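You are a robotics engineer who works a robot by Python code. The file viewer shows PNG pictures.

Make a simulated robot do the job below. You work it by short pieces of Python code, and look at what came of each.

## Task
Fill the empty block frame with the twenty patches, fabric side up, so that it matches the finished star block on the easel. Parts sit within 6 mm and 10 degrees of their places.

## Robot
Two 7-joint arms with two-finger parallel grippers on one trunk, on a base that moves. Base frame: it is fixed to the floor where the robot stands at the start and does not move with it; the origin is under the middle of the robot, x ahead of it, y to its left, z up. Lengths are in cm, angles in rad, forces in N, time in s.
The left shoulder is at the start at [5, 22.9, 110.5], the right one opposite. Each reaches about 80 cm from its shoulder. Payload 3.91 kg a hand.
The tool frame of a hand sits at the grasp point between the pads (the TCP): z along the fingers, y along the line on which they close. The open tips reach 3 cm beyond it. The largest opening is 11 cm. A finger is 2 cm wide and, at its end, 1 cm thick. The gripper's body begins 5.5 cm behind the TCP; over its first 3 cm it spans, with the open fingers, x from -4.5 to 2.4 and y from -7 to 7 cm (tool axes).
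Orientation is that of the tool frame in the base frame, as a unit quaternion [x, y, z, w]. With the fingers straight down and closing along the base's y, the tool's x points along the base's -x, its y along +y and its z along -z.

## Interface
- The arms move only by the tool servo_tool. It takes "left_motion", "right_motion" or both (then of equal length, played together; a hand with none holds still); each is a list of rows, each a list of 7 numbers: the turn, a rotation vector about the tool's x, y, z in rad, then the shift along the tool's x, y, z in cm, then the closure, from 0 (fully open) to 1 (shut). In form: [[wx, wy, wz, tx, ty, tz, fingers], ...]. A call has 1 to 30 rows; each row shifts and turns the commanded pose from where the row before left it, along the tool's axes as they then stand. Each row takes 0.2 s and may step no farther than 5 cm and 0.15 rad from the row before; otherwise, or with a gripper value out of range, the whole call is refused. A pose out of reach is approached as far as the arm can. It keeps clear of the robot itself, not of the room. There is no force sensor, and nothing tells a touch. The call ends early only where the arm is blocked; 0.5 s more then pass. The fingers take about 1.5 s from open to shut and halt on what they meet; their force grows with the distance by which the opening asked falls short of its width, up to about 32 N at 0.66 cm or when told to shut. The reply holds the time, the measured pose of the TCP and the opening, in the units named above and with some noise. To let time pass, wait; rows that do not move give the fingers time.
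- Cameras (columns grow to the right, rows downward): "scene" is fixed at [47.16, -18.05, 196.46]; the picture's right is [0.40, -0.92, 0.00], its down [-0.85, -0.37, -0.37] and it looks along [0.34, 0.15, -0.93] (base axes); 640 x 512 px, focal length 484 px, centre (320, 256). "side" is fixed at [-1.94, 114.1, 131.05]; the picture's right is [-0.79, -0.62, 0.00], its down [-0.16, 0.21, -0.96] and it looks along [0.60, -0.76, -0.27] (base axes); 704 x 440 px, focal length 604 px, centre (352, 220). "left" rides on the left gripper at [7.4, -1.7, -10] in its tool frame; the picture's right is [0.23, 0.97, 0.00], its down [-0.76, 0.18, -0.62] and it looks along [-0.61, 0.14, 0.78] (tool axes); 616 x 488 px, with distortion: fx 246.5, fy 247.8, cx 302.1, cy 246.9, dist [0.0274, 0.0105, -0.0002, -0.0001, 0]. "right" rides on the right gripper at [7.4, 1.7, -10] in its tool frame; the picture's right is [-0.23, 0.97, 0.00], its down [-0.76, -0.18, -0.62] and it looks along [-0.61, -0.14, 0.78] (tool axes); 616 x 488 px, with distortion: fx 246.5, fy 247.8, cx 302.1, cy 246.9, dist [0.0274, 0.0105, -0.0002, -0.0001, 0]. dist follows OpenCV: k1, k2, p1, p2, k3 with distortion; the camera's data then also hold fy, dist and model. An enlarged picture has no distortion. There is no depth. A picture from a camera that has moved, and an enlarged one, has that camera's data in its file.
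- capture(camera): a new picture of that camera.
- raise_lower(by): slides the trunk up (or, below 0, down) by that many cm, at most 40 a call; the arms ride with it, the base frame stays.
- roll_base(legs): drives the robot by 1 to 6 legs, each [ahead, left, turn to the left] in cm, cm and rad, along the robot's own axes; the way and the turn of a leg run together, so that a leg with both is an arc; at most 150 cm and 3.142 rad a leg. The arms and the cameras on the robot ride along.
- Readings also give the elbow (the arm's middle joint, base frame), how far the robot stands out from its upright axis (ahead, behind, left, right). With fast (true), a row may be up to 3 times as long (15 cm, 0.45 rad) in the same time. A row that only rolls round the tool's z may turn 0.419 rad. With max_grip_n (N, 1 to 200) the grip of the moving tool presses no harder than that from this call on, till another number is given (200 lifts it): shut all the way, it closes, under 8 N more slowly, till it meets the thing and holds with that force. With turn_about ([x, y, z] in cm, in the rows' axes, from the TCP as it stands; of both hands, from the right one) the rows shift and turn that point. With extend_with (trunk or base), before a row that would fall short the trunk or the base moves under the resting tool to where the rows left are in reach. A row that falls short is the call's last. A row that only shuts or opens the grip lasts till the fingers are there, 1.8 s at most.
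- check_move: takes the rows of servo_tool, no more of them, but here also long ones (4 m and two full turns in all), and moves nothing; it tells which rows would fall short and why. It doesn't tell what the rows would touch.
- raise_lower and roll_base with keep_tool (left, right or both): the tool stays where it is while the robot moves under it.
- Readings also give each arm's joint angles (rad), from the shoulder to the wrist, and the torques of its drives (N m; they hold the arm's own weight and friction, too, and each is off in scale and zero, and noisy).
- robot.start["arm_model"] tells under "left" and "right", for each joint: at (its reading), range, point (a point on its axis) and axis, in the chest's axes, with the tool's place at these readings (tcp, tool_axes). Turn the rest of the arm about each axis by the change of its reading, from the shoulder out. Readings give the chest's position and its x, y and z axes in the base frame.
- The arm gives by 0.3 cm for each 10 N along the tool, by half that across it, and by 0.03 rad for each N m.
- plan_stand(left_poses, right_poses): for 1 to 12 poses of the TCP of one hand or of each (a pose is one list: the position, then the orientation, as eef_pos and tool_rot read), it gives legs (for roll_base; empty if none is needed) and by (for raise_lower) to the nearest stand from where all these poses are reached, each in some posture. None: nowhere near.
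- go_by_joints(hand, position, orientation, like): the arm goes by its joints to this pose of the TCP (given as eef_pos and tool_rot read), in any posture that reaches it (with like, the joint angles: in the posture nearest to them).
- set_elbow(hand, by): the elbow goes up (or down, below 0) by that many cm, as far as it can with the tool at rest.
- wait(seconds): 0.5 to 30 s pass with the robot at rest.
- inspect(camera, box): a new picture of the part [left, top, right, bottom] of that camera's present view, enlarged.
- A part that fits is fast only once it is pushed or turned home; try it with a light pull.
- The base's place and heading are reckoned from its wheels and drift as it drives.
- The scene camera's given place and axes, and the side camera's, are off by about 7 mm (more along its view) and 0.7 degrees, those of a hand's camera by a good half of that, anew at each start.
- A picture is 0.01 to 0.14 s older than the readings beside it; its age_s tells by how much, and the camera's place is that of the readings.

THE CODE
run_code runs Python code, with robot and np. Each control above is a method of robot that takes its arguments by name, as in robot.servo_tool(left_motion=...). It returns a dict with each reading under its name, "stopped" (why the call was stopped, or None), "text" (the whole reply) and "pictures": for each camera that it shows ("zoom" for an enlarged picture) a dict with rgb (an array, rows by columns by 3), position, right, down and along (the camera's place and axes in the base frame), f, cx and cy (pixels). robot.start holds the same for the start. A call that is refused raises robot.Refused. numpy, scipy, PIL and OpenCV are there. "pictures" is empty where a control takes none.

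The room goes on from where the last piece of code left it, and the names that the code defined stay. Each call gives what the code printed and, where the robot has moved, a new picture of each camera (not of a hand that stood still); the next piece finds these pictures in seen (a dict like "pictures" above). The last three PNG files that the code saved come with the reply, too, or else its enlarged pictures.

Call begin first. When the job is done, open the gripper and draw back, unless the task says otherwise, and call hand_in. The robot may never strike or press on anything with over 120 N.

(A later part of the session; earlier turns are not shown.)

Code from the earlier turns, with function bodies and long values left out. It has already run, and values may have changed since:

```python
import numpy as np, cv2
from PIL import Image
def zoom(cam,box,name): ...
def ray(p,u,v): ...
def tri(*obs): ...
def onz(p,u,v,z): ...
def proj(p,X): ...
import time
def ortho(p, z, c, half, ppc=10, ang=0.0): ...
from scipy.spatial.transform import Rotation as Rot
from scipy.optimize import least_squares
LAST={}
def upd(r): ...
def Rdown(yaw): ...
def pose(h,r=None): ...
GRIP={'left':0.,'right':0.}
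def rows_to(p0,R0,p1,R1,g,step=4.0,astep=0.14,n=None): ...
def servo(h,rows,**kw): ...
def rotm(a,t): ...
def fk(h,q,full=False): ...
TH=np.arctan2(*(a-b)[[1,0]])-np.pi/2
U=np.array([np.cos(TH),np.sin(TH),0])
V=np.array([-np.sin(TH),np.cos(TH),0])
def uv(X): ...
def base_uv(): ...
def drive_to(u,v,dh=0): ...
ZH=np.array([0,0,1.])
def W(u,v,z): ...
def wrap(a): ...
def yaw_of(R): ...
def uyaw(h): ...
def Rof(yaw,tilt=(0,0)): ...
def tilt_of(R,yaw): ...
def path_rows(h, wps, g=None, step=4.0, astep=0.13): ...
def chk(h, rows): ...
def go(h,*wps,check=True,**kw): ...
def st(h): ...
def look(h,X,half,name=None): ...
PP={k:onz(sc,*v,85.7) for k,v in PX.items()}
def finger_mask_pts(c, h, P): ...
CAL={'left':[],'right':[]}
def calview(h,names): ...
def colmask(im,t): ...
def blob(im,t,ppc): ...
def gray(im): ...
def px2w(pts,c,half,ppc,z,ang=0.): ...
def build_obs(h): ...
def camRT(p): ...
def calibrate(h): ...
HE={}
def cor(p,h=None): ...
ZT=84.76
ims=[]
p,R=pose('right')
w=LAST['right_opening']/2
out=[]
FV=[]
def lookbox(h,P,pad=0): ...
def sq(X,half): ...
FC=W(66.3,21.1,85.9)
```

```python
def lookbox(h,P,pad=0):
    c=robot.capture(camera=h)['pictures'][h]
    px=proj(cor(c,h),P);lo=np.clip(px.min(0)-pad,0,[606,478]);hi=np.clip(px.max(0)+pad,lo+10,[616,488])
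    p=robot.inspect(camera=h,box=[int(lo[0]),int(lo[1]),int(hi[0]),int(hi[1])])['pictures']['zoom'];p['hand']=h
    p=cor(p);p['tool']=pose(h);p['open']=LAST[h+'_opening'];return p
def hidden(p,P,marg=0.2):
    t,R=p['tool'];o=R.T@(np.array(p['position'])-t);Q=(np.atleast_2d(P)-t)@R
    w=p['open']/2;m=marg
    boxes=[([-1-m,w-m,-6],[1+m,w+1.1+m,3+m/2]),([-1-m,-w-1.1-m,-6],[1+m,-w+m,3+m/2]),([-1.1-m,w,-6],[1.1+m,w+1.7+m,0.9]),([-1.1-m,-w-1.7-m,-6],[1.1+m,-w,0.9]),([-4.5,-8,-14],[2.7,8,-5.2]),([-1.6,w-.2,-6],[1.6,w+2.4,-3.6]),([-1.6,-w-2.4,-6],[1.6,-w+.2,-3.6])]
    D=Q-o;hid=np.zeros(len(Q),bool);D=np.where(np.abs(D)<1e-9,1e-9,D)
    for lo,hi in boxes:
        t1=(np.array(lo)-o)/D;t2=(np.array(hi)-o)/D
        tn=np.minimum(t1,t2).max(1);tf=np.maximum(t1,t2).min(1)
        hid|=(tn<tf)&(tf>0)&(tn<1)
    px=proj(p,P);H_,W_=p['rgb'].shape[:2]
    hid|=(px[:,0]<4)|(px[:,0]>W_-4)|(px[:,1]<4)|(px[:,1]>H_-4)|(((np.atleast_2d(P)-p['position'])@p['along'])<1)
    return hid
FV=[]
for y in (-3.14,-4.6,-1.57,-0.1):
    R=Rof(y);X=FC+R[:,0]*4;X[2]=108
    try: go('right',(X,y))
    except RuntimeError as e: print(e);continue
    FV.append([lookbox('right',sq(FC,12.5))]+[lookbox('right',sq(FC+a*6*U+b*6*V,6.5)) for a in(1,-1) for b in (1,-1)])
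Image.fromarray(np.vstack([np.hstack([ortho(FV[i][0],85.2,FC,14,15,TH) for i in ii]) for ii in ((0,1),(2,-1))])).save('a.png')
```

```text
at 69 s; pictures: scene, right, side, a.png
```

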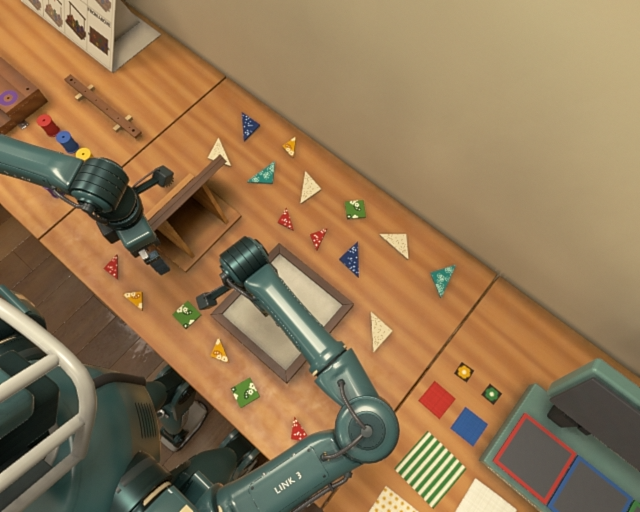

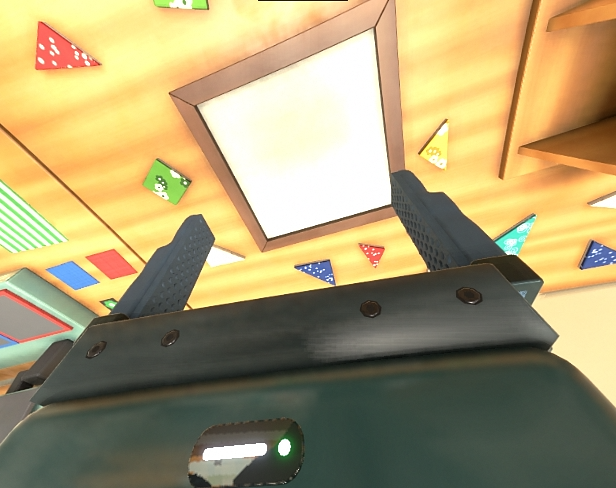

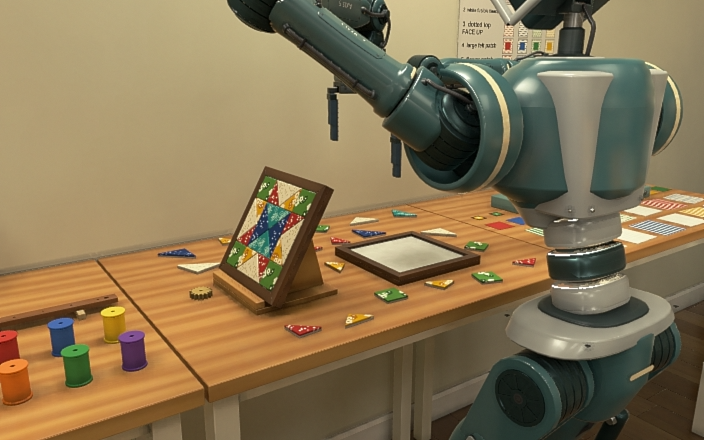

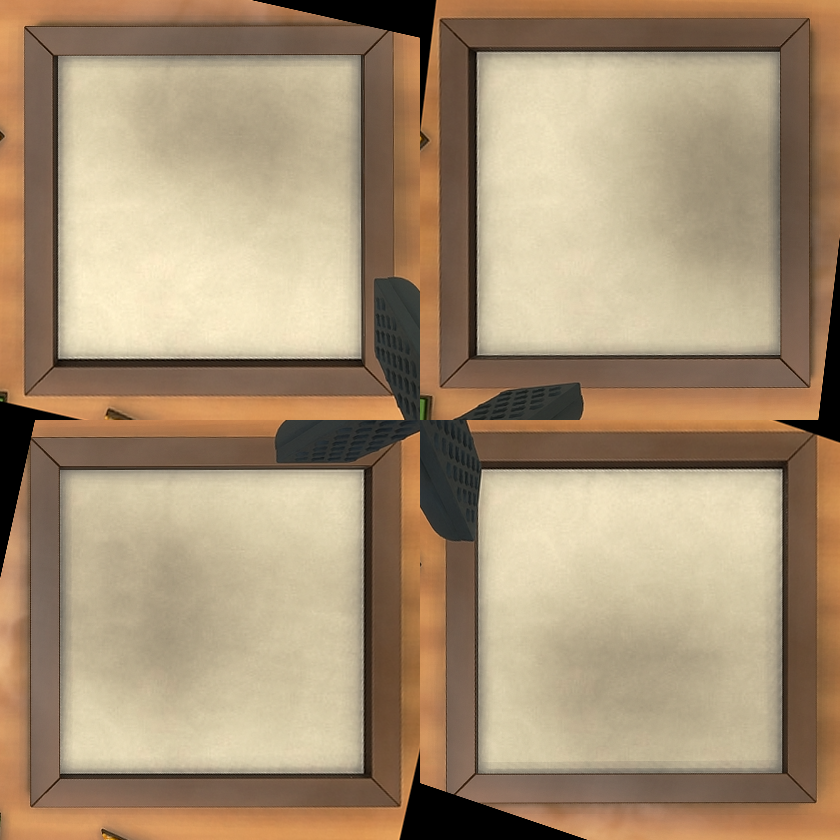

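```python
from scipy.ndimage import map_coordinates, gaussian_filter1d
def edge_search(p,P,N,rng_cm,sign,chan=None,thr=3.0,pick='max'):
    # P: world pts on the edge, N: world in-plane normals. sign: +1 if brighter along N. returns pixel pts & ok
    g=p['rgb'].astype(np.float32)@(np.array([.3,.59,.11]) if chan is None else np.array(chan))
    a=proj(p,P-N*rng_cm);b=proj(p,P+N*rng_cm);L=np.linalg.norm(b-a,axis=1);n=int(max(15,np.max(L)*2))
    s=np.linspace(0,1,n);pts=a[:,None]+(b-a)[:,None]*s[None,:,None]
    Tn=np.cross(N,ZH);t=proj(p,P+Tn*0.01)-proj(p,P);t/=np.linalg.norm(t,axis=1)[:,None]
    prof=sum(map_coordinates(g,[pts[...,1]-.5+k*t[:,1:2],pts[...,0]-.5+k*t[:,0:1]],order=1,mode='nearest') for k in(-2,-1,0,1,2))/5
    d=sign*gaussian_filter1d(prof,1.6,axis=1,order=1)*(n-1)/L[:,None]
    i=np.clip(d.argmax(1),1,n-2);r=np.arange(len(P));y0,y1,y2=d[r,i-1],d[r,i],d[r,i+1]
    off=np.clip(0.5*(y0-y2)/(y0-2*y1+y2-1e-9),-1,1);ss=(i+off)/(n-1)
    ok=(y1>thr)&(i>2)&(i<n-3)
    return a+(b-a)*ss[:,None],ok
def nrm(p,px): return np.c_[(px[:,0]-p['cx'])/p['f'],(px[:,1]-p['cy'])/p['f']]
def side_axes(th,k):
    a=th+k*np.pi/2;return np.array([np.cos(a),np.sin(a),0]),np.array([-np.sin(a),np.cos(a),0])
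def frame_edges(p,c,th,half,z,sign,rng,ns=24,span=None,chan=None):
    out=[]
    for k in range(4):
        n,t=side_axes(th,k)
        if (p['position']-c)@n>half-0.5: continue
        s=np.linspace(-1,1,ns)*(span or half-0.6);P=np.array([c[0],c[1],z])+n*half+s[:,None]*t
        ok=~(hidden(p,P+n*rng)|hidden(p,P-n*rng))
        if ok.sum()<2: continue
        px,o=edge_search(p,P[ok],np.tile(n,(ok.sum(),1)),rng,sign,chan)
        out+=[(k,*x) for x in nrm(p,px[o])]
    return np.array(out).reshape(-1,3)
def uncor(p):
    R,t=camRT(p);dR,dt=HE[p['hand']][:2];R0=R@dR.T;return R0,t-R0@dt
EO=[]
for i,fv in enumerate(FV):
    for p in fv[1:]:
        for e in frame_edges(p,FC+W(.4,0,0),TH,10.0,85.6,-1,0.6): EO.append((i,0,*e))
        for e in frame_edges(p,FC+W(.4,0,0),TH,11.95,86.3,1,0.6): EO.append((i,1,*e))
EO=np.array(EO);print(EO.shape)
FVRT=[uncor(fv[0]) for fv in FV]
OBS={'right':build_obs('right')}
def calib2(h,EO,FVRT,fix=None):
    obs,npt=OBS[h];nv=len(CAL[h])+len(FVRT)
    vi=np.array([o[0] for o in obs]);pi=np.array([o[1] for o in obs]);xy=np.array([o[3:] for o in obs])
    P0=np.zeros((npt,2))
    for o in obs: P0[o[1]]=PP[o[2]][:2]
    Rs=np.array([Rot.from_matrix(camRT(c['cam'])[0]).as_matrix() for c in CAL[h]]+[a[0] for a in FVRT]);ts=np.array([camRT(c['cam'])[1] for c in CAL[h]]+[a[1] for a in FVRT])
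    ev=EO[:,0].astype(int)+len(CAL[h]);ty=EO[:,1].astype(int);ks=EO[:,2];er=np.c_[EO[:,3:],np.ones(len(EO))]
    def res(x):
        dR=Rot.from_rotvec(x[:3]).as_matrix();dt=x[3:6];z=x[6];F=x[7:14];P=np.c_[x[14:14+2*npt].reshape(-1,2),np.full(npt,z)];e=x[14+2*npt:].reshape(nv,6)
        Rv=Rot.from_rotvec(e[:,:3]).as_matrix()@Rs;tv=ts+e[:,3:]+Rv@dt;Rv=Rv@dR
        c=np.einsum('nji,nj->ni',Rv[vi],P[pi]-tv[vi])
        d=np.einsum('nij,nj->ni',Rv[ev],er);zz=F[[4,6]][ty];Q=tv[ev]+d*((zz-tv[ev,2])/d[:,2])[:,None]
        a=F[2]+ks*np.pi/2;r=(Q[:,0]-F[0])*np.cos(a)+(Q[:,1]-F[1])*np.sin(a)-F[[3,5]][ty]
        return np.r_[((c[:,:2]/c[:,2:]-xy)/0.0002).ravel(),r/0.02,(e[:,:3]/0.0012).ravel(),(e[:,3:]/0.04).ravel()]
    s=least_squares(res,np.r_[np.zeros(6),85.,FC[:2],TH,10,85.6,11.95,86.3,P0.ravel(),np.zeros(6*nv)],x_scale='jac')
    s=least_squares(res,s.x,x_scale='jac',loss='soft_l1',f_scale=2)
    x=s.x;sd=np.sqrt(np.diag(np.linalg.pinv(s.jac.T@s.jac)))
    n=2*len(obs)
    print('rot mrad',x[:3]*1000,'dt',x[3:6],'z',x[6],'sd',sd[:7]*[1000,1000,1000,1,1,1,1],'rms',np.sqrt(np.mean(s.fun[:n]**2)),np.median(np.abs(s.fun[n:n+len(EO)])))
    print('frame',uv(np.r_[x[7:9],0]),np.degrees(x[9]-TH),'a,zf,b,zt',np.round(x[10:14],3).tolist(),sd[10:14])
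    e=x[14+2*npt:].reshape(nv,6);print(np.c_[e[:,:3]*1000,e[:,3:]*10])
    return (Rot.from_rotvec(x[:3]).as_matrix(),x[3:6],x[6]),x[7:14]
he,F=calib2('right',EO,FVRT)
Image.fromarray(np.zeros((8,8,3),np.uint8)).save('n.png')
```

```text
(651, 5)
g4 7 low 0.8646897597610553
rot mrad [-1.52  6.22 -0.28] dt [ 0.33  0.11 -0.01] z 84.79160177427232 sd [0.55 1.52 1.85 0.03 0.06 0.09 0.09] rms 0.3051543414584262 0.08916802232992183
frame [66.71 21.13  0.  ] 0.096785878867829 a,zf,b,zt [10.028, 85.514, 11.967, 86.249] [0.03 0.13 0.04 0.13]
[[-1.58 -1.9   0.75 -0.12 -0.64 -0.84]
 [ 0.58  0.46  0.11 -0.51  0.37  0.02]
 [-0.92  0.13 -0.38  0.05 -0.55  0.03]
 [-0.49 -0.94  0.46  0.66  0.1   0.1 ]
 [ 0.03  0.5  -0.17 -0.17  0.03  0.07]
 [-1.82 -0.25 -0.97  0.21 -0.92  0.19]
 [-0.   -0.   -0.   -0.    0.    0.  ]
 [-0.    0.    0.    0.    0.    0.  ]
 [ 0.79 -0.34  0.96  0.1   0.41  0.7 ]
 [ 0.51  0.19  0.11 -0.03 -0.05 -0.59]
 [ 0.69  0.5  -1.14 -0.15  0.29  0.19]
 [ 1.35  0.69 -1.02 -0.53  0.64 -0.1 ]
 [-0.36  0.17 -0.14  0.15 -0.61 -0.5 ]
 [ 0.35 -0.42  0.89  0.23  0.25  0.04]
 [-0.79  0.98  0.59  0.1   0.27  0.51]
 [ 0.49 -1.78 -0.4   0.34 -0.56  0.73]
 [ 1.12  0.03  0.16 -0.04  0.33  0.12]
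 [ 0.61  1.98 -0.21 -0.61  0.18 -0.22]
 [ 0.48  0.43  0.47  0.22 -0.02 -0.54]]
at 69 s; pictures: n.png
```

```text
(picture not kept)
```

```python
HE['right']=he;ZT=he[2]
FR=dict(c=np.r_[F[0],F[1],0.],th=F[2],a=F[3],zf=F[4],b=F[5],zt=F[6])
OFF=W(63.72-64.8,1.1-2.85,0)
for k in PP: PP[k]=PP[k]+OFF;PP[k][2]=ZT
def cam_in_tool(h):
    c=cor(robot.capture(camera=h)['pictures'][h],h);p,R=pose(h);return R.T@(c['position']-p)
CT={'right':cam_in_tool('right')};print(CT)
def nadir_view(h,X,yaw,hgt=21,tl=0.3,half=4):
    R0=Rof(yaw);ax=R0[:,1]*tl;t=(ax@U,ax@V);R=Rof(yaw,t)
    go(h,(X+hgt*ZH-R@CT[h],yaw,t));return lookbox(h,sq(X,half))
TV={}
for k,yaw,half in [('g4',-1.5,3.6),('c4',-2.4,5.2),('b2',-3.1,5.2),('y2',-1.6,3.8),('r4',-1.5,3.8)]:
    try:
        go('right',(pose('right')[0]*[1,1,0]+[0,0,100],None))
        TV[k]=nadir_view('right',PP[k],yaw,half=half)
    except RuntimeError as e: print(k,e)
ims=[ortho(p,ZT,PP[k],6,35,TH) for k,p in TV.items()]
ims+=[np.zeros_like(ims[0])]*(6-len(ims))
Image.fromarray(np.vstack([np.hstack(ims[:3]),np.hstack(ims[3:])])).save('a.png')
```

```text
{'right': array([  7.04,   2.09, -10.03])}
at 88 s; pictures: scene, right, side, a.png
```

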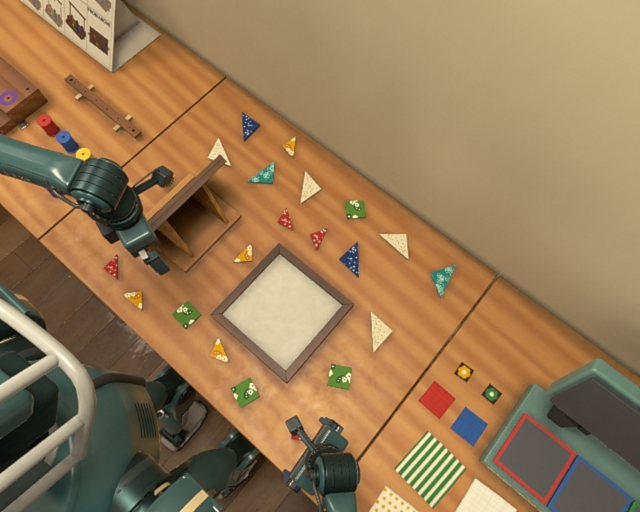

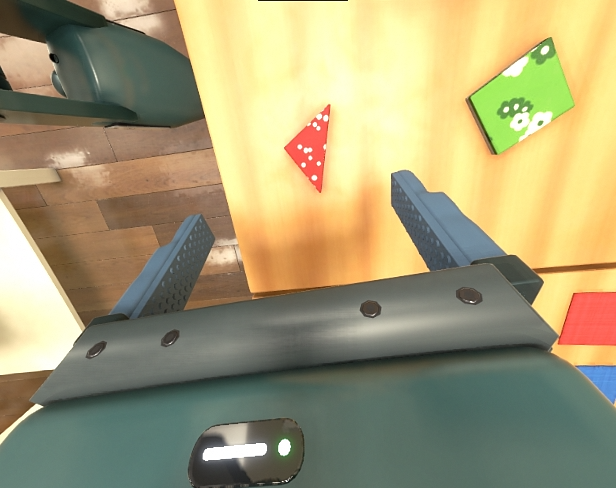

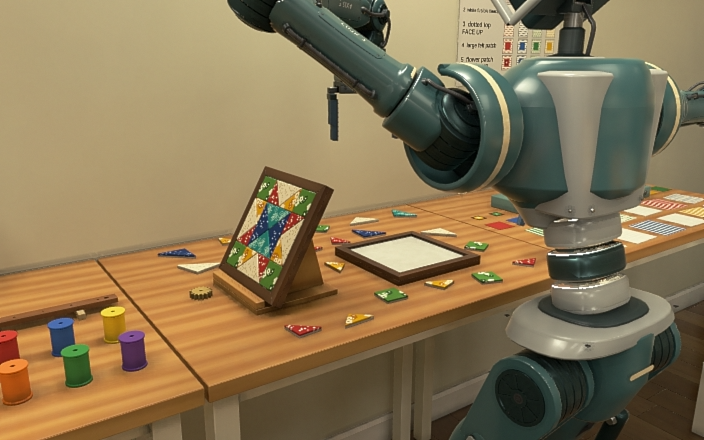

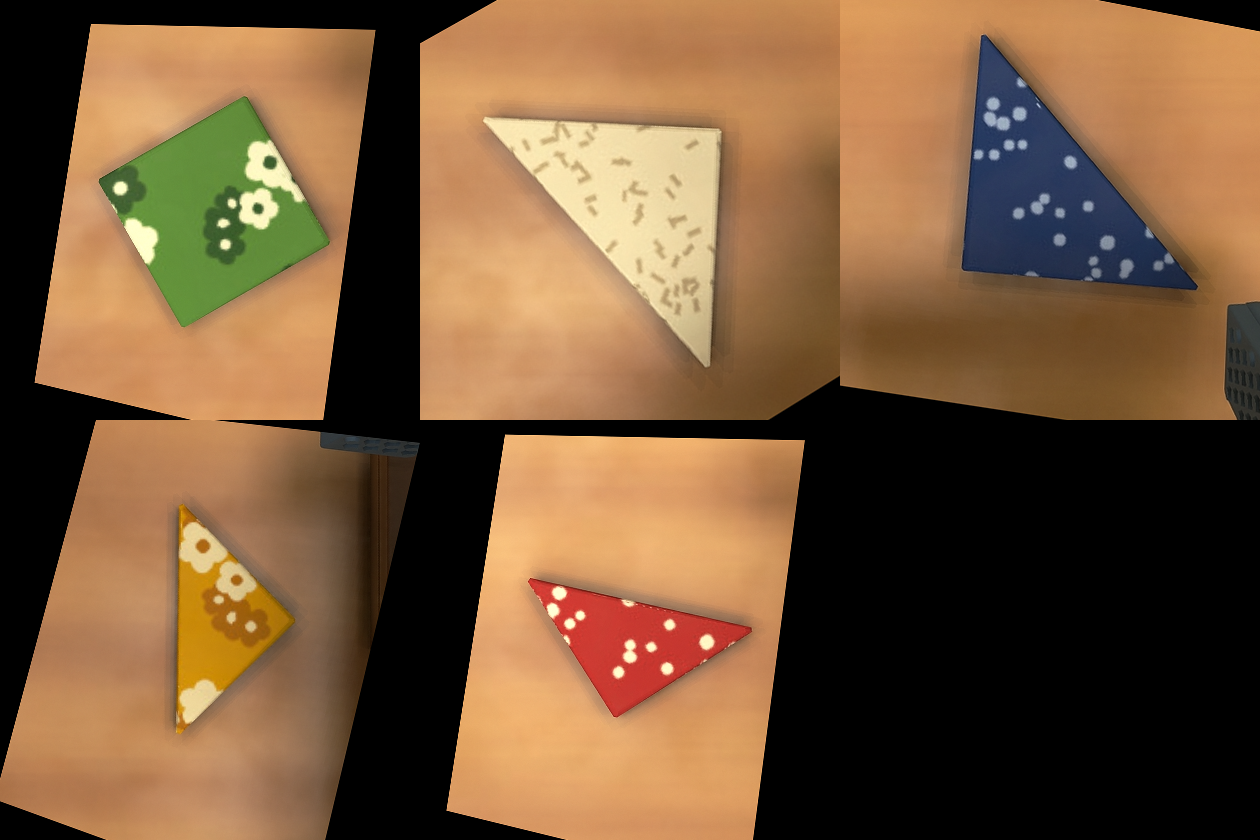

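```python
S2=np.sqrt(2)
def shape_def(t):
    if t=='g': return 2.5,np.radians([0,90,180,270])
    return (5*(S2-1) if t in 'cbt' else 5*(S2-1)/S2),np.radians([45,180,315])
def outline(t,inset=0.0):
    r,an=shape_def(t);r=r-inset;vs=[]
    for i in range(len(an)):
        a,b=an[i],an[(i+1)%len(an)]
        vs.append(np.linalg.solve([[np.cos(a),np.sin(a)],[np.cos(b),np.sin(b)]],[r,r]))
    return np.array(vs)
def l2w(L,x):
    # x = (X,Y,theta,z)
    c,s=np.cos(x[2]),np.sin(x[2]);L=np.atleast_2d(L)
    return np.c_[x[0]+c*L[:,0]-s*L[:,1],x[1]+s*L[:,0]+c*L[:,1],np.full(len(L),x[3])]
CH={'g':([1,-.3,0],1),'r':([0,1,0],1),'b':([1,0,0],1),'t':([1,0,0],1),'c':([0,0,1],-1),'y':([0,0,1],1)}
def fit_outline(p,t,x0,verbose=True):
    x=np.r_[x0[:3],0.06];r0,an=shape_def(t)
    for rng in (0.25,0.12,0.08):
        vs=outline(t,x[3]);Q=[];K=[]
        for i,a in enumerate(an):
            s=np.linspace(.08,.92,40)[:,None];L=vs[i-1]*(1-s)+vs[i]*s;P=l2w(L,np.r_[x[:3],x0[3]]);n=np.array([np.cos(a+x[2]),np.sin(a+x[2]),0])
            px,ok=edge_search(p,P,np.tile(n,(40,1)),rng,CH[t][1],CH[t][0])
            for q in px[ok]: Q.append(onz(p,*q,x0[3]));K.append(a)
        Q=np.array(Q);K=np.array(K)
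        f=lambda y:(Q[:,0]-y[0])*np.cos(K+y[2])+(Q[:,1]-y[1])*np.sin(K+y[2])-(r0-y[3])
        s=least_squares(f,x,loss='cauchy',f_scale=0.008);x=s.x
    if verbose: print(t,'inset %.4f'%x[3],'mad %.4f'%np.median(np.abs(s.fun)),len(Q),'theta %.2f'%np.degrees(x[2]-TH))
    return np.r_[x[:3],x0[3]],x[3]
def tri_init(t,vs,c,half,ppc,ang,z):
    P=px2w(np.array(vs,float),c,half,ppc,z,ang);m=(P[0]+P[2])/2;d=P[1]-m;d/=np.linalg.norm(d)
    r=shape_def(t)[0]-0.06;o=m+d*r;return np.array([o[0],o[1],np.arctan2(d[1],d[0]),z])
X0={'g4':np.r_[px2w(np.array([214.5,211.5]),PP['g4'],6,35,ZT,TH)[0][:2],TH+np.radians(-150.1),ZT],
 'c4':tri_init('c',[(62,118),(301,129),(289,370)],PP['c4'],6,35,TH,ZT),
 'b2':tri_init('b',[(144,33),(123,269),(360,290)],PP['b2'],6,35,TH,ZT),
 'y2':tri_init('y',[(181,83),(294,201),(178,315)],PP['y2'],6,35,TH,ZT),
 'r4':tri_init('r',[(107,158),(196,297),(334,210)],PP['r4'],6,35,TH,ZT)}
TP={};POSE={};TPC=50;THF=5.2
def make_template(k,p,x0):
    x,ins=fit_outline(p,k[0],x0);POSE[k]=x
    im=ortho(p,x[3],x,THF,TPC,x[2]);TP[k[0]]=dict(im=im,inset=ins,scale=1.0)
    v=im.copy();o=outline(k[0],ins);q=np.c_[(THF-o[:,1])*TPC-.5,(THF-o[:,0])*TPC-.5]
    cv2.polylines(v,[np.round(q*16).astype(np.int32)],True,(255,0,255),1,cv2.LINE_AA,4);return v[80:400]
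ims=[make_template(k,TV[k],X0[k]) for k in X0];ims.append(np.zeros_like(ims[0]))
Image.fromarray(np.vstack([np.hstack(ims[:2]),np.hstack(ims[2:4]),np.hstack(ims[4:])])).save('a.png')
```

```text
g inset 0.0506 mad 0.0017 160 theta -150.21
c inset 0.0511 mad 0.0040 120 theta -47.81
b inset 0.0489 mad 0.0011 119 theta 130.16
y inset 0.0480 mad 0.0019 97 theta -90.68
r inset 0.0538 mad 0.0010 109 theta 167.39
at 88 s; pictures: a.png
```

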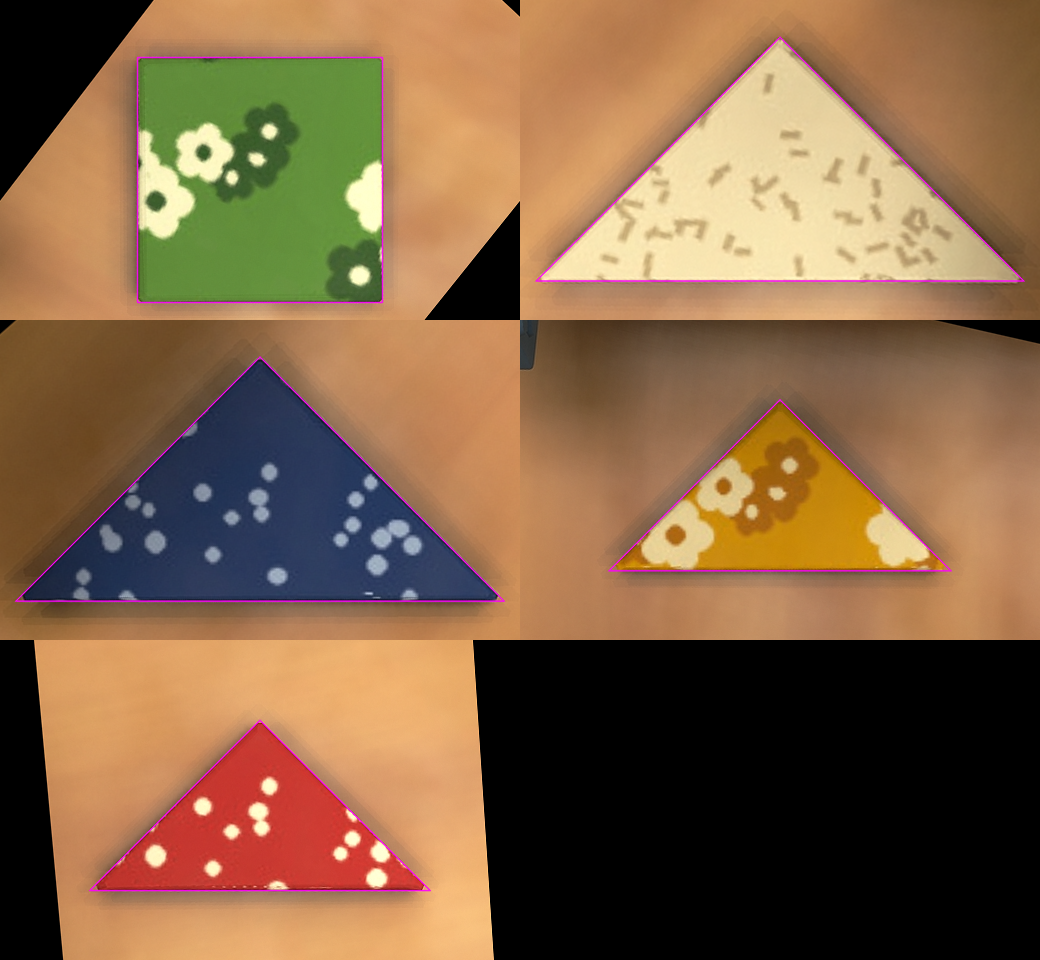

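```python
def prep_template(t):
    T=TP[t];r0=shape_def(t)[0];T['scale']=(r0-0.05)/(r0-T['inset'])
    n=T['im'].shape[0];a=THF-(np.arange(n)+.5)/TPC;A,B=np.meshgrid(a,a,indexing='ij')
    dist=np.min([r0-T['inset']-(A*np.cos(k)+B*np.sin(k)) for k in shape_def(t)[1]],axis=0)
    T['dist']=dist;T['A']=A*T['scale'];T['B']=B*T['scale'];T['g']={s:cv2.GaussianBlur(gray(T['im']),(0,0),s) for s in(4,1.5)}
for t in TP: prep_template(t)
def coarse(p,t,X,z,th0=None,dth=12,srch=2.5):
    ppc=12.5;T=TP[t];half=THF+srch
    im=ortho(p,z,X,half,50);im=cv2.resize(im,None,fx=.25,fy=.25,interpolation=cv2.INTER_AREA).astype(np.float32)
    ti=cv2.resize(T['im'],None,fx=.25,fy=.25,interpolation=cv2.INTER_AREA).astype(np.float32)
    small=th0 is not None and dth<=5
    mk=cv2.resize((T['dist']>(0.1 if small else -0.35)).astype(np.float32),None,fx=.25,fy=.25,interpolation=cv2.INTER_AREA)
    n=ti.shape[0];best=(-2,)
    for th in (np.radians(np.arange(0,360,4)) if th0 is None else th0+np.radians(np.arange(-dth,dth+.1,2 if dth>3 else 1))):
        M=cv2.getRotationMatrix2D(((n-1)/2,(n-1)/2),np.degrees(th),1)
        tr=cv2.warpAffine(ti,M,(n,n));m=(cv2.warpAffine(mk,M,(n,n))>.9).astype(np.float32)
        r=np.nan_to_num(cv2.matchTemplate(im,tr,cv2.TM_CCOEFF_NORMED,mask=m),nan=-1,posinf=-1,neginf=-1);r[r>1.001]=-1
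        i,j=np.unravel_index(r.argmax(),r.shape)
        if r[i,j]>best[0]: best=(r[i,j],X[0]+half-(i+n/2)/ppc,X[1]+half-(j+n/2)/ppc,th)
    return np.array([*best[1:],z]),best[0]
def l2w6(L,x):
    # x: X,Y,theta,z,sx,sy (slopes of the top face along local x, y)
    P=l2w(L,x)
    if len(x)>4: P[:,2]+=L[:,0]*x[4]+L[:,1]*x[5]
    return P
def refine(p,t,x0,dof=4,occl=None):
    T=TP[t];x=np.r_[x0,np.zeros(6-len(x0))].astype(float);xg=x.copy()
    O=gray(ortho(p,xg[3],xg,THF+.6,TPC,xg[2]));o=p['position'];c,s=np.cos(xg[2]),np.sin(xg[2])
    for sig,nd,er in((4,3,.22),(1.5,dof,.15)):
        m=T['dist']>er;m[1::2]=False;m[:,1::2]=False
        L=np.c_[T['A'][m],T['B'][m]];tv=T['g'][sig][m];P=l2w6(L,x)
        ok=~hidden(p,P,0.3) if 'tool' in p else np.ones(len(L),bool)
        if occl is not None: ok&=~occl(P)
        frac=ok.mean()
        if ok.sum()<150: return x,0,frac,None
        L=L[ok];tv=tv[ok];Ob=cv2.GaussianBlur(O,(0,0),sig)
        tz=(tv-tv.mean())/tv.std();one=np.ones(len(L));Bm=np.c_[tz,tz*L[:,0],tz*L[:,1],one,L,L**2,L[:,0]*L[:,1]];Qm,_=np.linalg.qr(Bm)
        def samp(y):
            xx=x.copy();xx[:nd]+=y;P=l2w6(L,xx);P=o+(P-o)*((xg[3]-o[2])/(P[:,2]-o[2]))[:,None];d=P[:,:2]-xg[:2]
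            a=d[:,0]*c+d[:,1]*s;b=-d[:,0]*s+d[:,1]*c
            return map_coordinates(Ob,[(THF+.6-a)*TPC-.5,(THF+.6-b)*TPC-.5],order=1,mode='nearest')
        def f(y):
            v=samp(y);return v-Qm@(Qm.T@v)
        y=np.zeros(nd);h=np.array([.005,.005,.002,.01,.003,.003])[:nd]
        for it in range(25):
            r=f(y);J=np.stack([(f(y+np.eye(nd)[i]*h[i])-f(y-np.eye(nd)[i]*h[i]))/(2*h[i]) for i in range(nd)],1)
            w=1/(1+(r/max(6*np.median(np.abs(r)),0.5*samp(y).std()))**2)
            dy=-np.linalg.solve(J.T@(J*w[:,None])+1e-6*np.eye(nd),J.T@(w*r));y+=dy
            if np.abs(dy/h).max()<.05: break
        v=samp(y);r=f(y);Q2,_=np.linalg.qr(Bm[:,3:]);v2=v-Q2@(Q2.T@v);q=np.sqrt(max(0,1-r@r/(v2@v2)))
        x[:nd]+=y
    wg=np.hypot(*np.gradient(T['g'][1.5]))[m][ok]**2
    return x,q,frac,(L,wg)
def show(x,ref=None): return '[u %.3f v %.3f th %.2f z %.3f%s]'%(*uv(np.r_[x[:2],0])[:2],np.degrees(wrap(x[2]-TH)),x[3],' sl %.1f %.1f'%tuple(np.degrees(x[4:6])) if len(x)>4 and np.any(x[4:6]) else '')
t0=time.time()
for i,c in enumerate(CAL['right']):
    for k in c['views']:
        if k not in('g4','r4','g3','y3') or i%2: continue
        p=cor(c['views'][k]);x,sc_=coarse(p,k[0],PP[k],ZT);x4,q,fr,_=refine(p,k[0],x,4);x6=refine(p,k[0],x4,6)[0]
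        print(i,k,'%.2f %.3f'%(sc_,q),show(x4),show(x6))
print(time.time()-t0)
```

```text
0 g4 0.87 0.997 [u 63.639 v 1.125 th -150.18 z 84.875] [u 63.638 v 1.124 th -150.14 z 84.871 sl -0.3 0.2]
0 r4 0.67 1.000 [u 48.359 v 0.300 th 167.50 z 84.850] [u 48.340 v 0.289 th 167.54 z 84.828 sl 0.0 0.1]
2 g4 0.89 0.998 [u 63.685 v 1.093 th -150.20 z 84.737] [u 63.685 v 1.088 th -150.16 z 84.723 sl -0.3 0.2]
2 r4 0.72 1.000 [u 48.398 v 0.262 th 167.52 z 84.684] [u 48.399 v 0.262 th 167.52 z 84.685 sl -0.0 -0.0]
4 r4 0.73 1.000 [u 48.457 v 0.220 th 167.52 z 84.691] [u 48.455 v 0.219 th 167.52 z 84.688 sl 0.1 -0.0]
4 y3 0.77 0.996 [u 49.628 v 25.842 th 155.94 z 84.715] [u 49.618 v 25.858 th 155.90 z 84.693 sl -0.0 -0.1]
8 g4 0.92 0.997 [u 63.713 v 0.985 th -150.29 z 84.687] [u 63.714 v 0.990 th -150.25 z 84.670 sl 0.2 -0.4]
10 g3 0.87 0.999 [u 47.201 v 14.879 th -109.13 z 84.660] [u 47.224 v 14.875 th -109.09 z 84.708 sl -0.0 0.3]
12 g4 0.86 0.999 [u 63.700 v 1.077 th -150.24 z 84.790] [u 63.696 v 1.080 th -150.20 z 84.798 sl -0.2 -0.0]
12 r4 0.79 1.000 [u 48.432 v 0.255 th 167.45 z 84.751] [u 48.435 v 0.273 th 167.46 z 84.789 sl -0.0 -0.2]
14 g3 0.81 0.997 [u 47.210 v 14.918 th -109.24 z 84.722] [u 47.218 v 14.933 th -109.40 z 84.750 sl -0.4 -0.3]
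14 r4 0.69 1.000 [u 48.452 v 0.137 th 167.42 z 84.642] [u 48.452 v 0.137 th 167.41 z 84.642 sl 0.1 -0.0]
46.33861565589905
at 88 s; pictures: none, as the robot has not moved
```

```python
def rel(h,d=(0,0,0),dyaw=0.,g=None,n=1,**kw):
    # small move, d in base axes
    p,R=pose(h);g=GRIP[h] if g is None else g;GRIP[h]=g
    rows=rows_to(p,R,p+np.array(d,float),Rot.from_euler('z',dyaw).as_matrix()@R,g,n=n)
    r=servo(h,rows,**kw)
    if r.get('bad'): raise RuntimeError('move fell short')
    return r
def grip(h,width,force=None):
    g=float(np.clip(1-width/11.0,0,1));GRIP[h]=g
    kw={} if force is None else dict(max_grip_n=force)
    servo(h,[[0,0,0,0,0,0,g]],**kw);return LAST[h+'_opening']
print(grip('right',0.3))
go('right',(W(57.3,3,96),-3.0),(W(57.3,3,89),-3.0))
st('right')
xg=POSE['g4'].copy()
rel('right',(0,0,87.7-pose('right')[0][2]),n=2)
def camh(): 
    p=lookbox('right',sq(np.r_[xg[:2],ZT],3.5));x,q,fr,_=refine(p,'g',coarse(p,'g',xg,ZT,xg[2],2,.6)[0],4);return p,x,q
for i in range(8):
    p,x,q=camh();z=pose('right')[0][2]
    print('read z %.2f'%z,'cam above patch %.3f'%(p['position'][2]-x[3]),'TCP above patch %.3f'%(z-x[3]),'rel',uv(p['position']-np.r_[x[:2],0])[:2].round(3).tolist(),'q %.3f'%q,np.array(LAST['right_joint torques']))
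    if i<7: rel('right',(0,0,-0.1))
rel('right',(0,0,3),n=2)
Image.fromarray(p['rgb']).save('a.png')
```

```text
0.27
right uvz [57.12  2.94 88.42] yaw -2.9987 tilt mrad [-1.3   5.86] open 0.27 q [ 1.31  1.02 -1.73  2.14 -1.89  1.33  1.04] elb [ 44.55 -23.29 115.1 ] chest z 120.15
read z 87.75 cam above patch 13.023 TCP above patch 2.937 rel [0.837, 0.953] q 0.998 [ 9.54  1.26  4.62  2.06 -0.32 -0.04 -0.09]
read z 87.68 cam above patch 12.903 TCP above patch 2.836 rel [0.819, 0.913] q 0.997 [ 9.9   2.58  4.71  2.86 -0.31 -0.02 -0.04]
read z 87.68 cam above patch 12.898 TCP above patch 2.830 rel [0.805, 0.914] q 0.997 [ 9.89  2.35  4.4   2.31 -0.24  0.08 -0.04]
read z 87.53 cam above patch 12.751 TCP above patch 2.774 rel [0.863, 0.922] q 0.997 [ 9.89  2.2   4.48  2.41 -0.37 -0.05 -0.14]
read z 87.51 cam above patch 12.640 TCP above patch 2.733 rel [0.845, 0.933] q 0.997 [ 9.46  1.52  4.72  2.5  -0.29 -0.05 -0.06]
read z 87.29 cam above patch 12.531 TCP above patch 2.503 rel [0.931, 0.992] q 0.997 [ 9.73  1.96  4.53  2.04 -0.29 -0.01 -0.04]
read z 87.29 cam above patch 12.522 TCP above patch 2.505 rel [0.925, 0.995] q 0.997 [ 9.87  1.96  4.89  2.42 -0.24  0.02 -0.06]
read z 87.23 cam above patch 12.426 TCP above patch 2.529 rel [0.898, 0.991] q 0.997 [ 9.74  1.51  4.25  2.3  -0.34 -0.05 -0.05]
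at 98 s; pictures: scene, right, side, a.png
```

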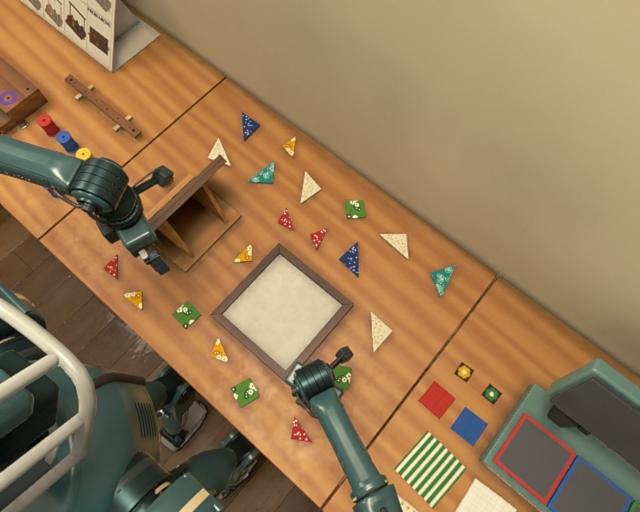

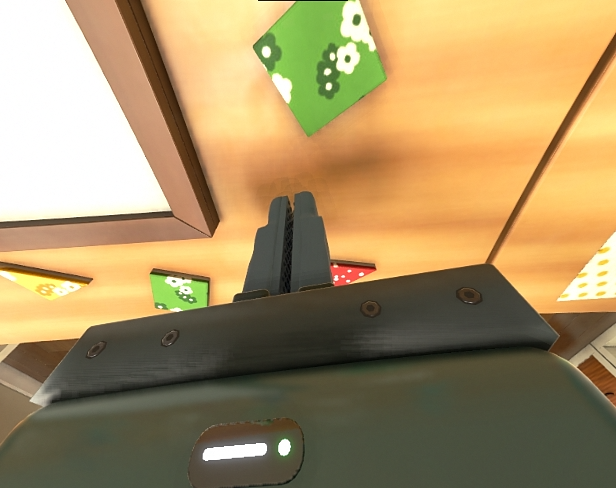

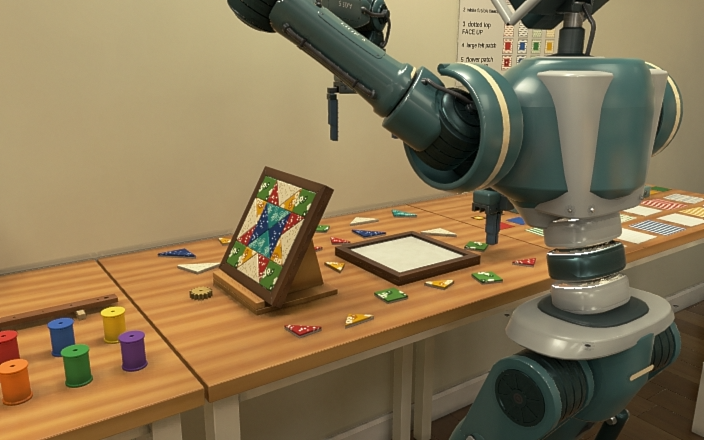

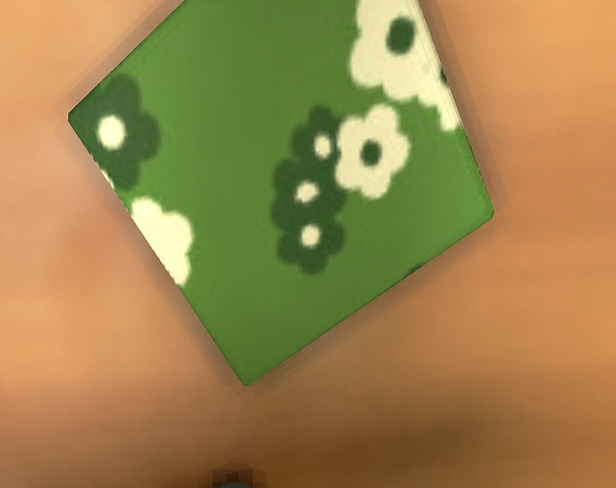

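```python
def tipmeas():
    p,x,q=camh();t,R=pose('right');tip=p['position']+R@(np.array([0,0,3.])-CT['right'])
    return np.r_[uv(tip-np.r_[x[:2],0])[:2],tip[2]-x[3]]
def rep(s=''): 
    m=tipmeas();print(s,m.round(3).tolist(),'read',uv(pose('right')[0]),np.array(LAST['right_joint torques']),LAST['chest position'][2]);return m
np.set_printoptions(precision=3,suppress=True,linewidth=170)
m=rep('up')
rel('right',(0,0,0.3-m[2]),n=3);m=rep()
rel('right',(0,0,-0.45-m[2]),n=3);m=rep()
for i in range(5):
    rel('right',(0,0,-0.1));m=rep('dn')
rel('right',(0,0,1.0),n=2);m=rep('up')
upd(robot.wait(seconds=2));m=rep('wait')
for d in [(.05,0),(.05,0),(.05,0),(-.05,0),(-.05,0),(-.05,0),(0,.05),(0,.05),(0,.05),(0,-.05),(0,-.05),(0,-.05)]:
    rel('right',W(*d,0));m=rep(str(d))
Image.fromarray(np.zeros((8,8,3),np.uint8)).save('n.png')
```

```text
up [-6.466, 2.067, 2.39] read [57.207  3.08  90.04 ] [10.56  1.34  4.97  1.68 -0.19  0.12 -0.02] 120.14
 [-6.512, 2.124, 0.283] read [57.128  3.098 87.96 ] [ 9.36  2.47  4.84  2.84 -0.34 -0.06 -0.04] 120.15
 [-6.526, 2.078, -0.469] read [57.065  2.964 87.45 ] [ 9.89  1.9   4.63  2.09 -0.32 -0.08 -0.04] 120.15
dn [-6.546, 2.085, -0.562] read [57.143  3.05  87.22 ] [10.08  1.59  4.84  2.17 -0.31 -0.03 -0.03] 120.15
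dn [-6.529, 2.066, -0.665] read [57.034  2.996 87.03 ] [ 9.7   1.65  4.98  1.77 -0.33 -0.01 -0.1 ] 120.15
dn [-6.531, 2.077, -0.771] read [57.199  3.036 86.97 ] [ 9.86  1.6   4.98  2.05 -0.33 -0.01 -0.07] 120.15
dn [-6.541, 2.082, -0.785] read [57.199  3.036 86.95 ] [ 8.74  1.31  4.29  2.06 -0.38 -0.18 -0.05] 120.15
dn [-6.544, 2.082, -0.781] read [57.199  3.036 86.95 ] [ 9.15  2.5   3.96  1.39 -0.52 -0.1  -0.11] 120.1
up [-6.475, 2.018, 0.037] read [57.107  2.998 87.82 ] [10.38  2.24  4.58  2.21 -0.15  0.04 -0.04] 120.09
wait [-6.462, 2.009, 0.017] read [57.107  2.998 87.81 ] [10.19  1.72  4.74  2.26 -0.22  0.02 -0.09] 120.1
(0.05, 0) [-6.41, 2.056, 0.122] read [57.248  2.946 87.92 ] [10.65  1.57  4.8   2.33 -0.19  0.12 -0.06] 120.1
(0.05, 0) [-6.402, 2.053, 0.125] read [57.26  2.94 87.92] [10.1   1.62  4.65  2.43 -0.33  0.   -0.07] 120.1
(0.05, 0) [-6.334, 1.982, 0.114] read [57.144  2.842 87.89 ] [10.15  2.59  5.    2.43 -0.17 -0.04 -0.07] 120.1
(-0.05, 0) [-6.324, 1.974, 0.126] read [57.156  2.835 87.9  ] [10.82  2.6   5.04  2.41 -0.25  0.01 -0.04] 120.1
(-0.05, 0) [-6.485, 2.026, 0.078] read [57.102  2.944 87.78 ] [10.04  2.53  4.9   2.14 -0.27  0.03 -0.02] 120.1
(-0.05, 0) [-6.477, 2.024, 0.079] read [57.114  2.937 87.78 ] [10.37  2.35  4.74  2.38 -0.22  0.07 -0.1 ] 120.1
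(0, 0.05) [-6.474, 2.018, 0.079] read [57.114  2.937 87.79 ] [ 9.96  2.36  4.6   2.43 -0.21  0.05 -0.07] 120.1
(0, 0.05) [-6.467, 2.121, 0.085] read [57.213  3.061 87.8  ] [10.02  2.58  4.68  2.5  -0.19 -0.09 -0.14] 120.1
(0, 0.05) [-6.475, 2.129, 0.077] read [57.2    3.068 87.8  ] [ 9.92  2.58  4.97  2.21 -0.25  0.04 -0.08] 120.1
(0, -0.05) [-6.479, 2.121, 0.078] read [57.191  3.065 87.8  ] [ 9.99  2.18  4.97  2.44 -0.2   0.03 -0.03] 120.1
(0, -0.05) [-6.479, 2.118, 0.078] read [57.194  3.055 87.8  ] [10.18  2.02  4.47  2.37 -0.26  0.01 -0.07] 120.1
(0, -0.05) [-6.502, 1.943, 0.096] read [57.082  2.907 87.97 ] [ 9.73  2.53  4.83  2.45 -0.37 -0.08 -0.07] 120.1
at 110 s; pictures: scene, right, side, n.png
```

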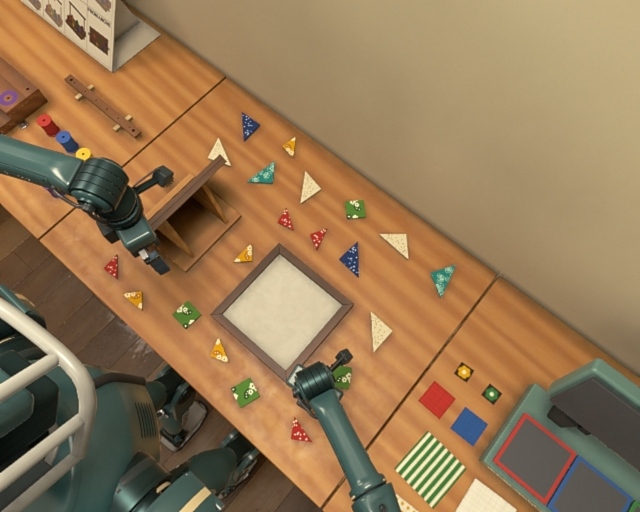

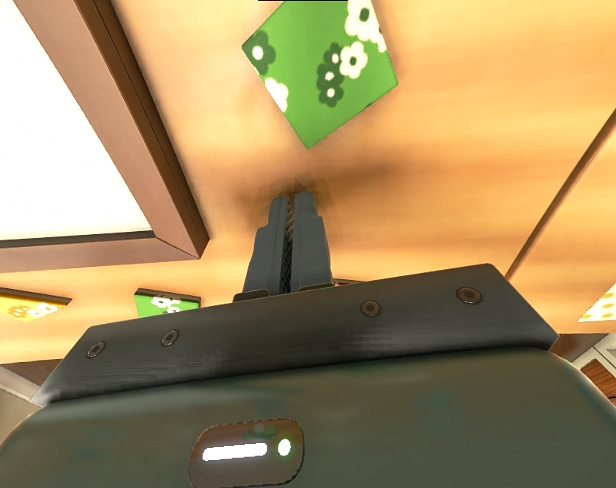

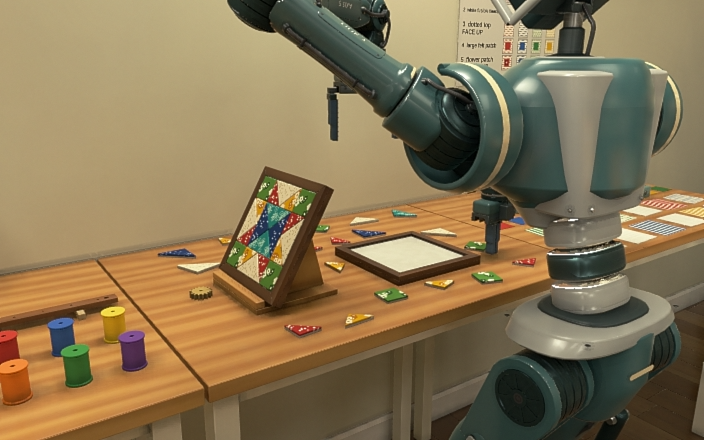

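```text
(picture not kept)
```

```python
rel('right',(0,0,0.8));m=rep('up')
for b in (-0.3,-0.1,-0.05,-0.05,0.2,0.3):
    try: upd(robot.raise_lower(by=b));m=rep('trunk %.2f'%b)
    except Exception as e: print(e)
# thickness from oblique views
ims=[]
for i,k in((14,'r4'),(14,'g3'),(10,'g3')):
    p=cor(CAL['right'][i]['views'][k]);x=refine(p,k[0],coarse(p,k[0],PP[k],ZT)[0],4)[0]
    im=cv2.resize(p['rgb'],None,fx=2,fy=2,interpolation=cv2.INTER_CUBIC);o=outline(k[0],.05)
    for dz,col in((0,(255,0,255)),(-.6,(0,255,255)),(-.8,(255,255,0))):
        q=proj(p,l2w(o,x+[0,0,0,dz]))*2-.5
        for a in q: cv2.circle(im,tuple(np.round(a*16).astype(int)),24,col,-1,cv2.LINE_AA,4)
    c=q.mean(0).astype(int);im=cv2.copyMakeBorder(im,400,400,400,400,0);ims.append(im[c[1]+130:c[1]+700,c[0]+130:c[0]+670])
Image.fromarray(np.hstack(ims[:2])).save('a.png')
```

```text
up [-6.471, 1.954, 0.826] read [57.208  2.903 88.59 ] [10.63  0.9   5.1   1.85 -0.17  0.09 -0.13] 120.1
trunk -0.30 [-6.424, 2.0, 0.536] read [57.226  2.982 88.28 ] [ 9.81  2.37  5.09  2.01 -0.31 -0.05 -0.08] 119.78
trunk -0.10 [-6.445, 1.972, 0.373] read [57.135  2.87  88.18 ] [ 9.63  1.52  4.71  1.84 -0.31 -0.03 -0.11] 119.79
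trunk -0.05 [-6.447, 1.986, 0.384] read [57.141  2.883 88.19 ] [10.41  1.79  4.91  2.12 -0.26  0.01 -0.07] 119.79
trunk -0.05 [-6.462, 1.976, 0.28] read [57.185  2.98  88.02 ] [ 9.68  1.22  4.6   2.36 -0.29  0.   -0.09] 119.78
trunk 0.20 [-6.435, 2.017, 0.482] read [57.132  2.984 88.33 ] [10.37  2.65  4.62  2.31 -0.19 -0.01 -0.05] 119.79
trunk 0.30 [-6.437, 1.991, 0.811] read [57.296  2.993 88.61 ] [ 9.96  2.21  4.9   2.34 -0.16  0.09 -0.06] 119.79
Traceback (most recent call last):
  File "code28", line 11, in <module>
    q=proj(p,l2w(o,x+[0,0,0,dz]))*2-.5
                   ~^~~~~~~~~~~
ValueError: operands could not be broadcast together with shapes (6,) (4,)
at 114 s; pictures: scene, right, side, 365_zoom.png, 368_zoom.png, 371_zoom.png
```

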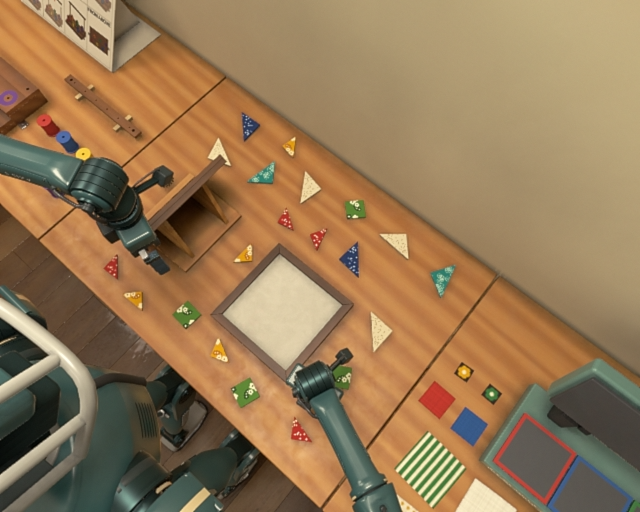

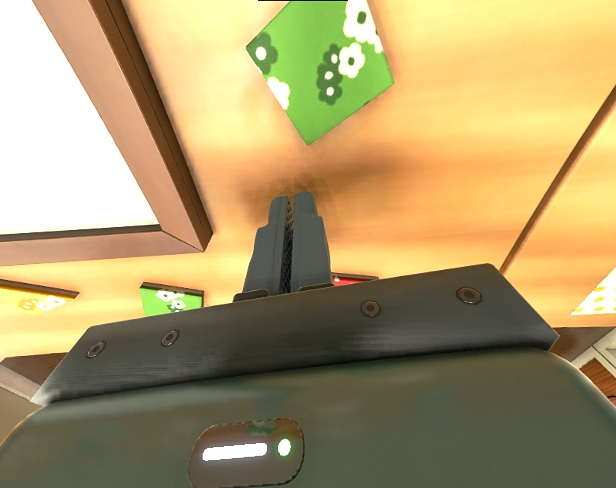

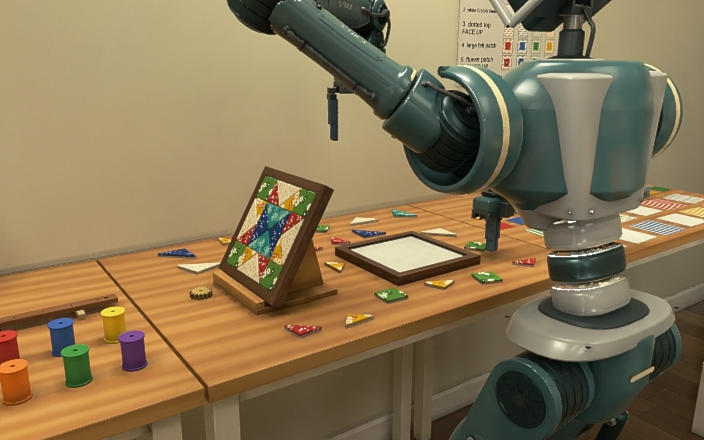

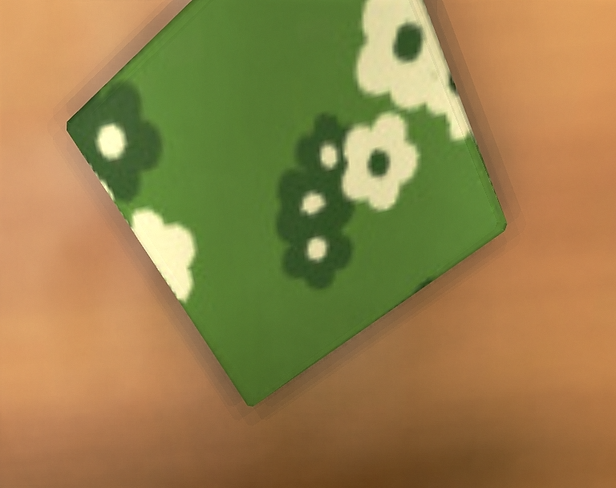

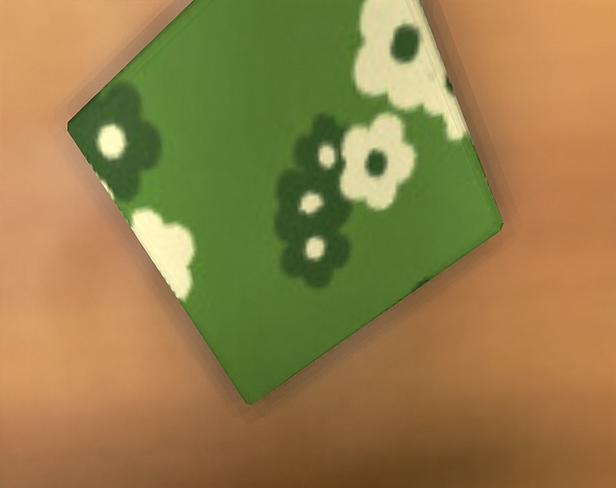

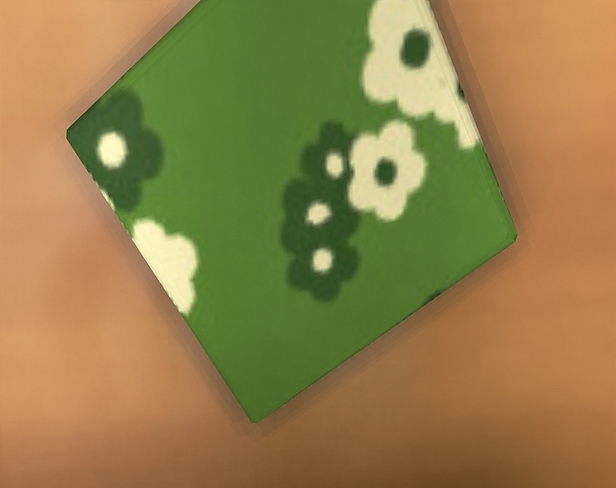

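```python
ims=[]
for i,k in((14,'r4'),(14,'g3')):
    p=cor(CAL['right'][i]['views'][k]);x=refine(p,k[0],coarse(p,k[0],PP[k],ZT)[0],4)[0][:4]
    im=cv2.resize(p['rgb'],None,fx=2,fy=2,interpolation=cv2.INTER_CUBIC);o=outline(k[0],.05)
    for dz,col in((0,(255,0,255)),(-.6,(0,255,255)),(-.8,(255,255,0))):
        q=proj(p,l2w(o,x+[0,0,0,dz]))*2-.5
        for j in range(len(q)):
            for s in np.linspace(0,1,7): cv2.circle(im,tuple(np.round((q[j]*s+q[j-1]*(1-s))*16).astype(int)),20,col,-1,cv2.LINE_AA,4)
    c=q.mean(0).astype(int);im=cv2.copyMakeBorder(im,400,400,400,400,0);ims.append(im[c[1]+100:c[1]+550,c[0]+130:c[0]+670])
Image.fromarray(np.hstack(ims[:2])).save('a.png')
```

```text
at 114 s; pictures: a.png
```

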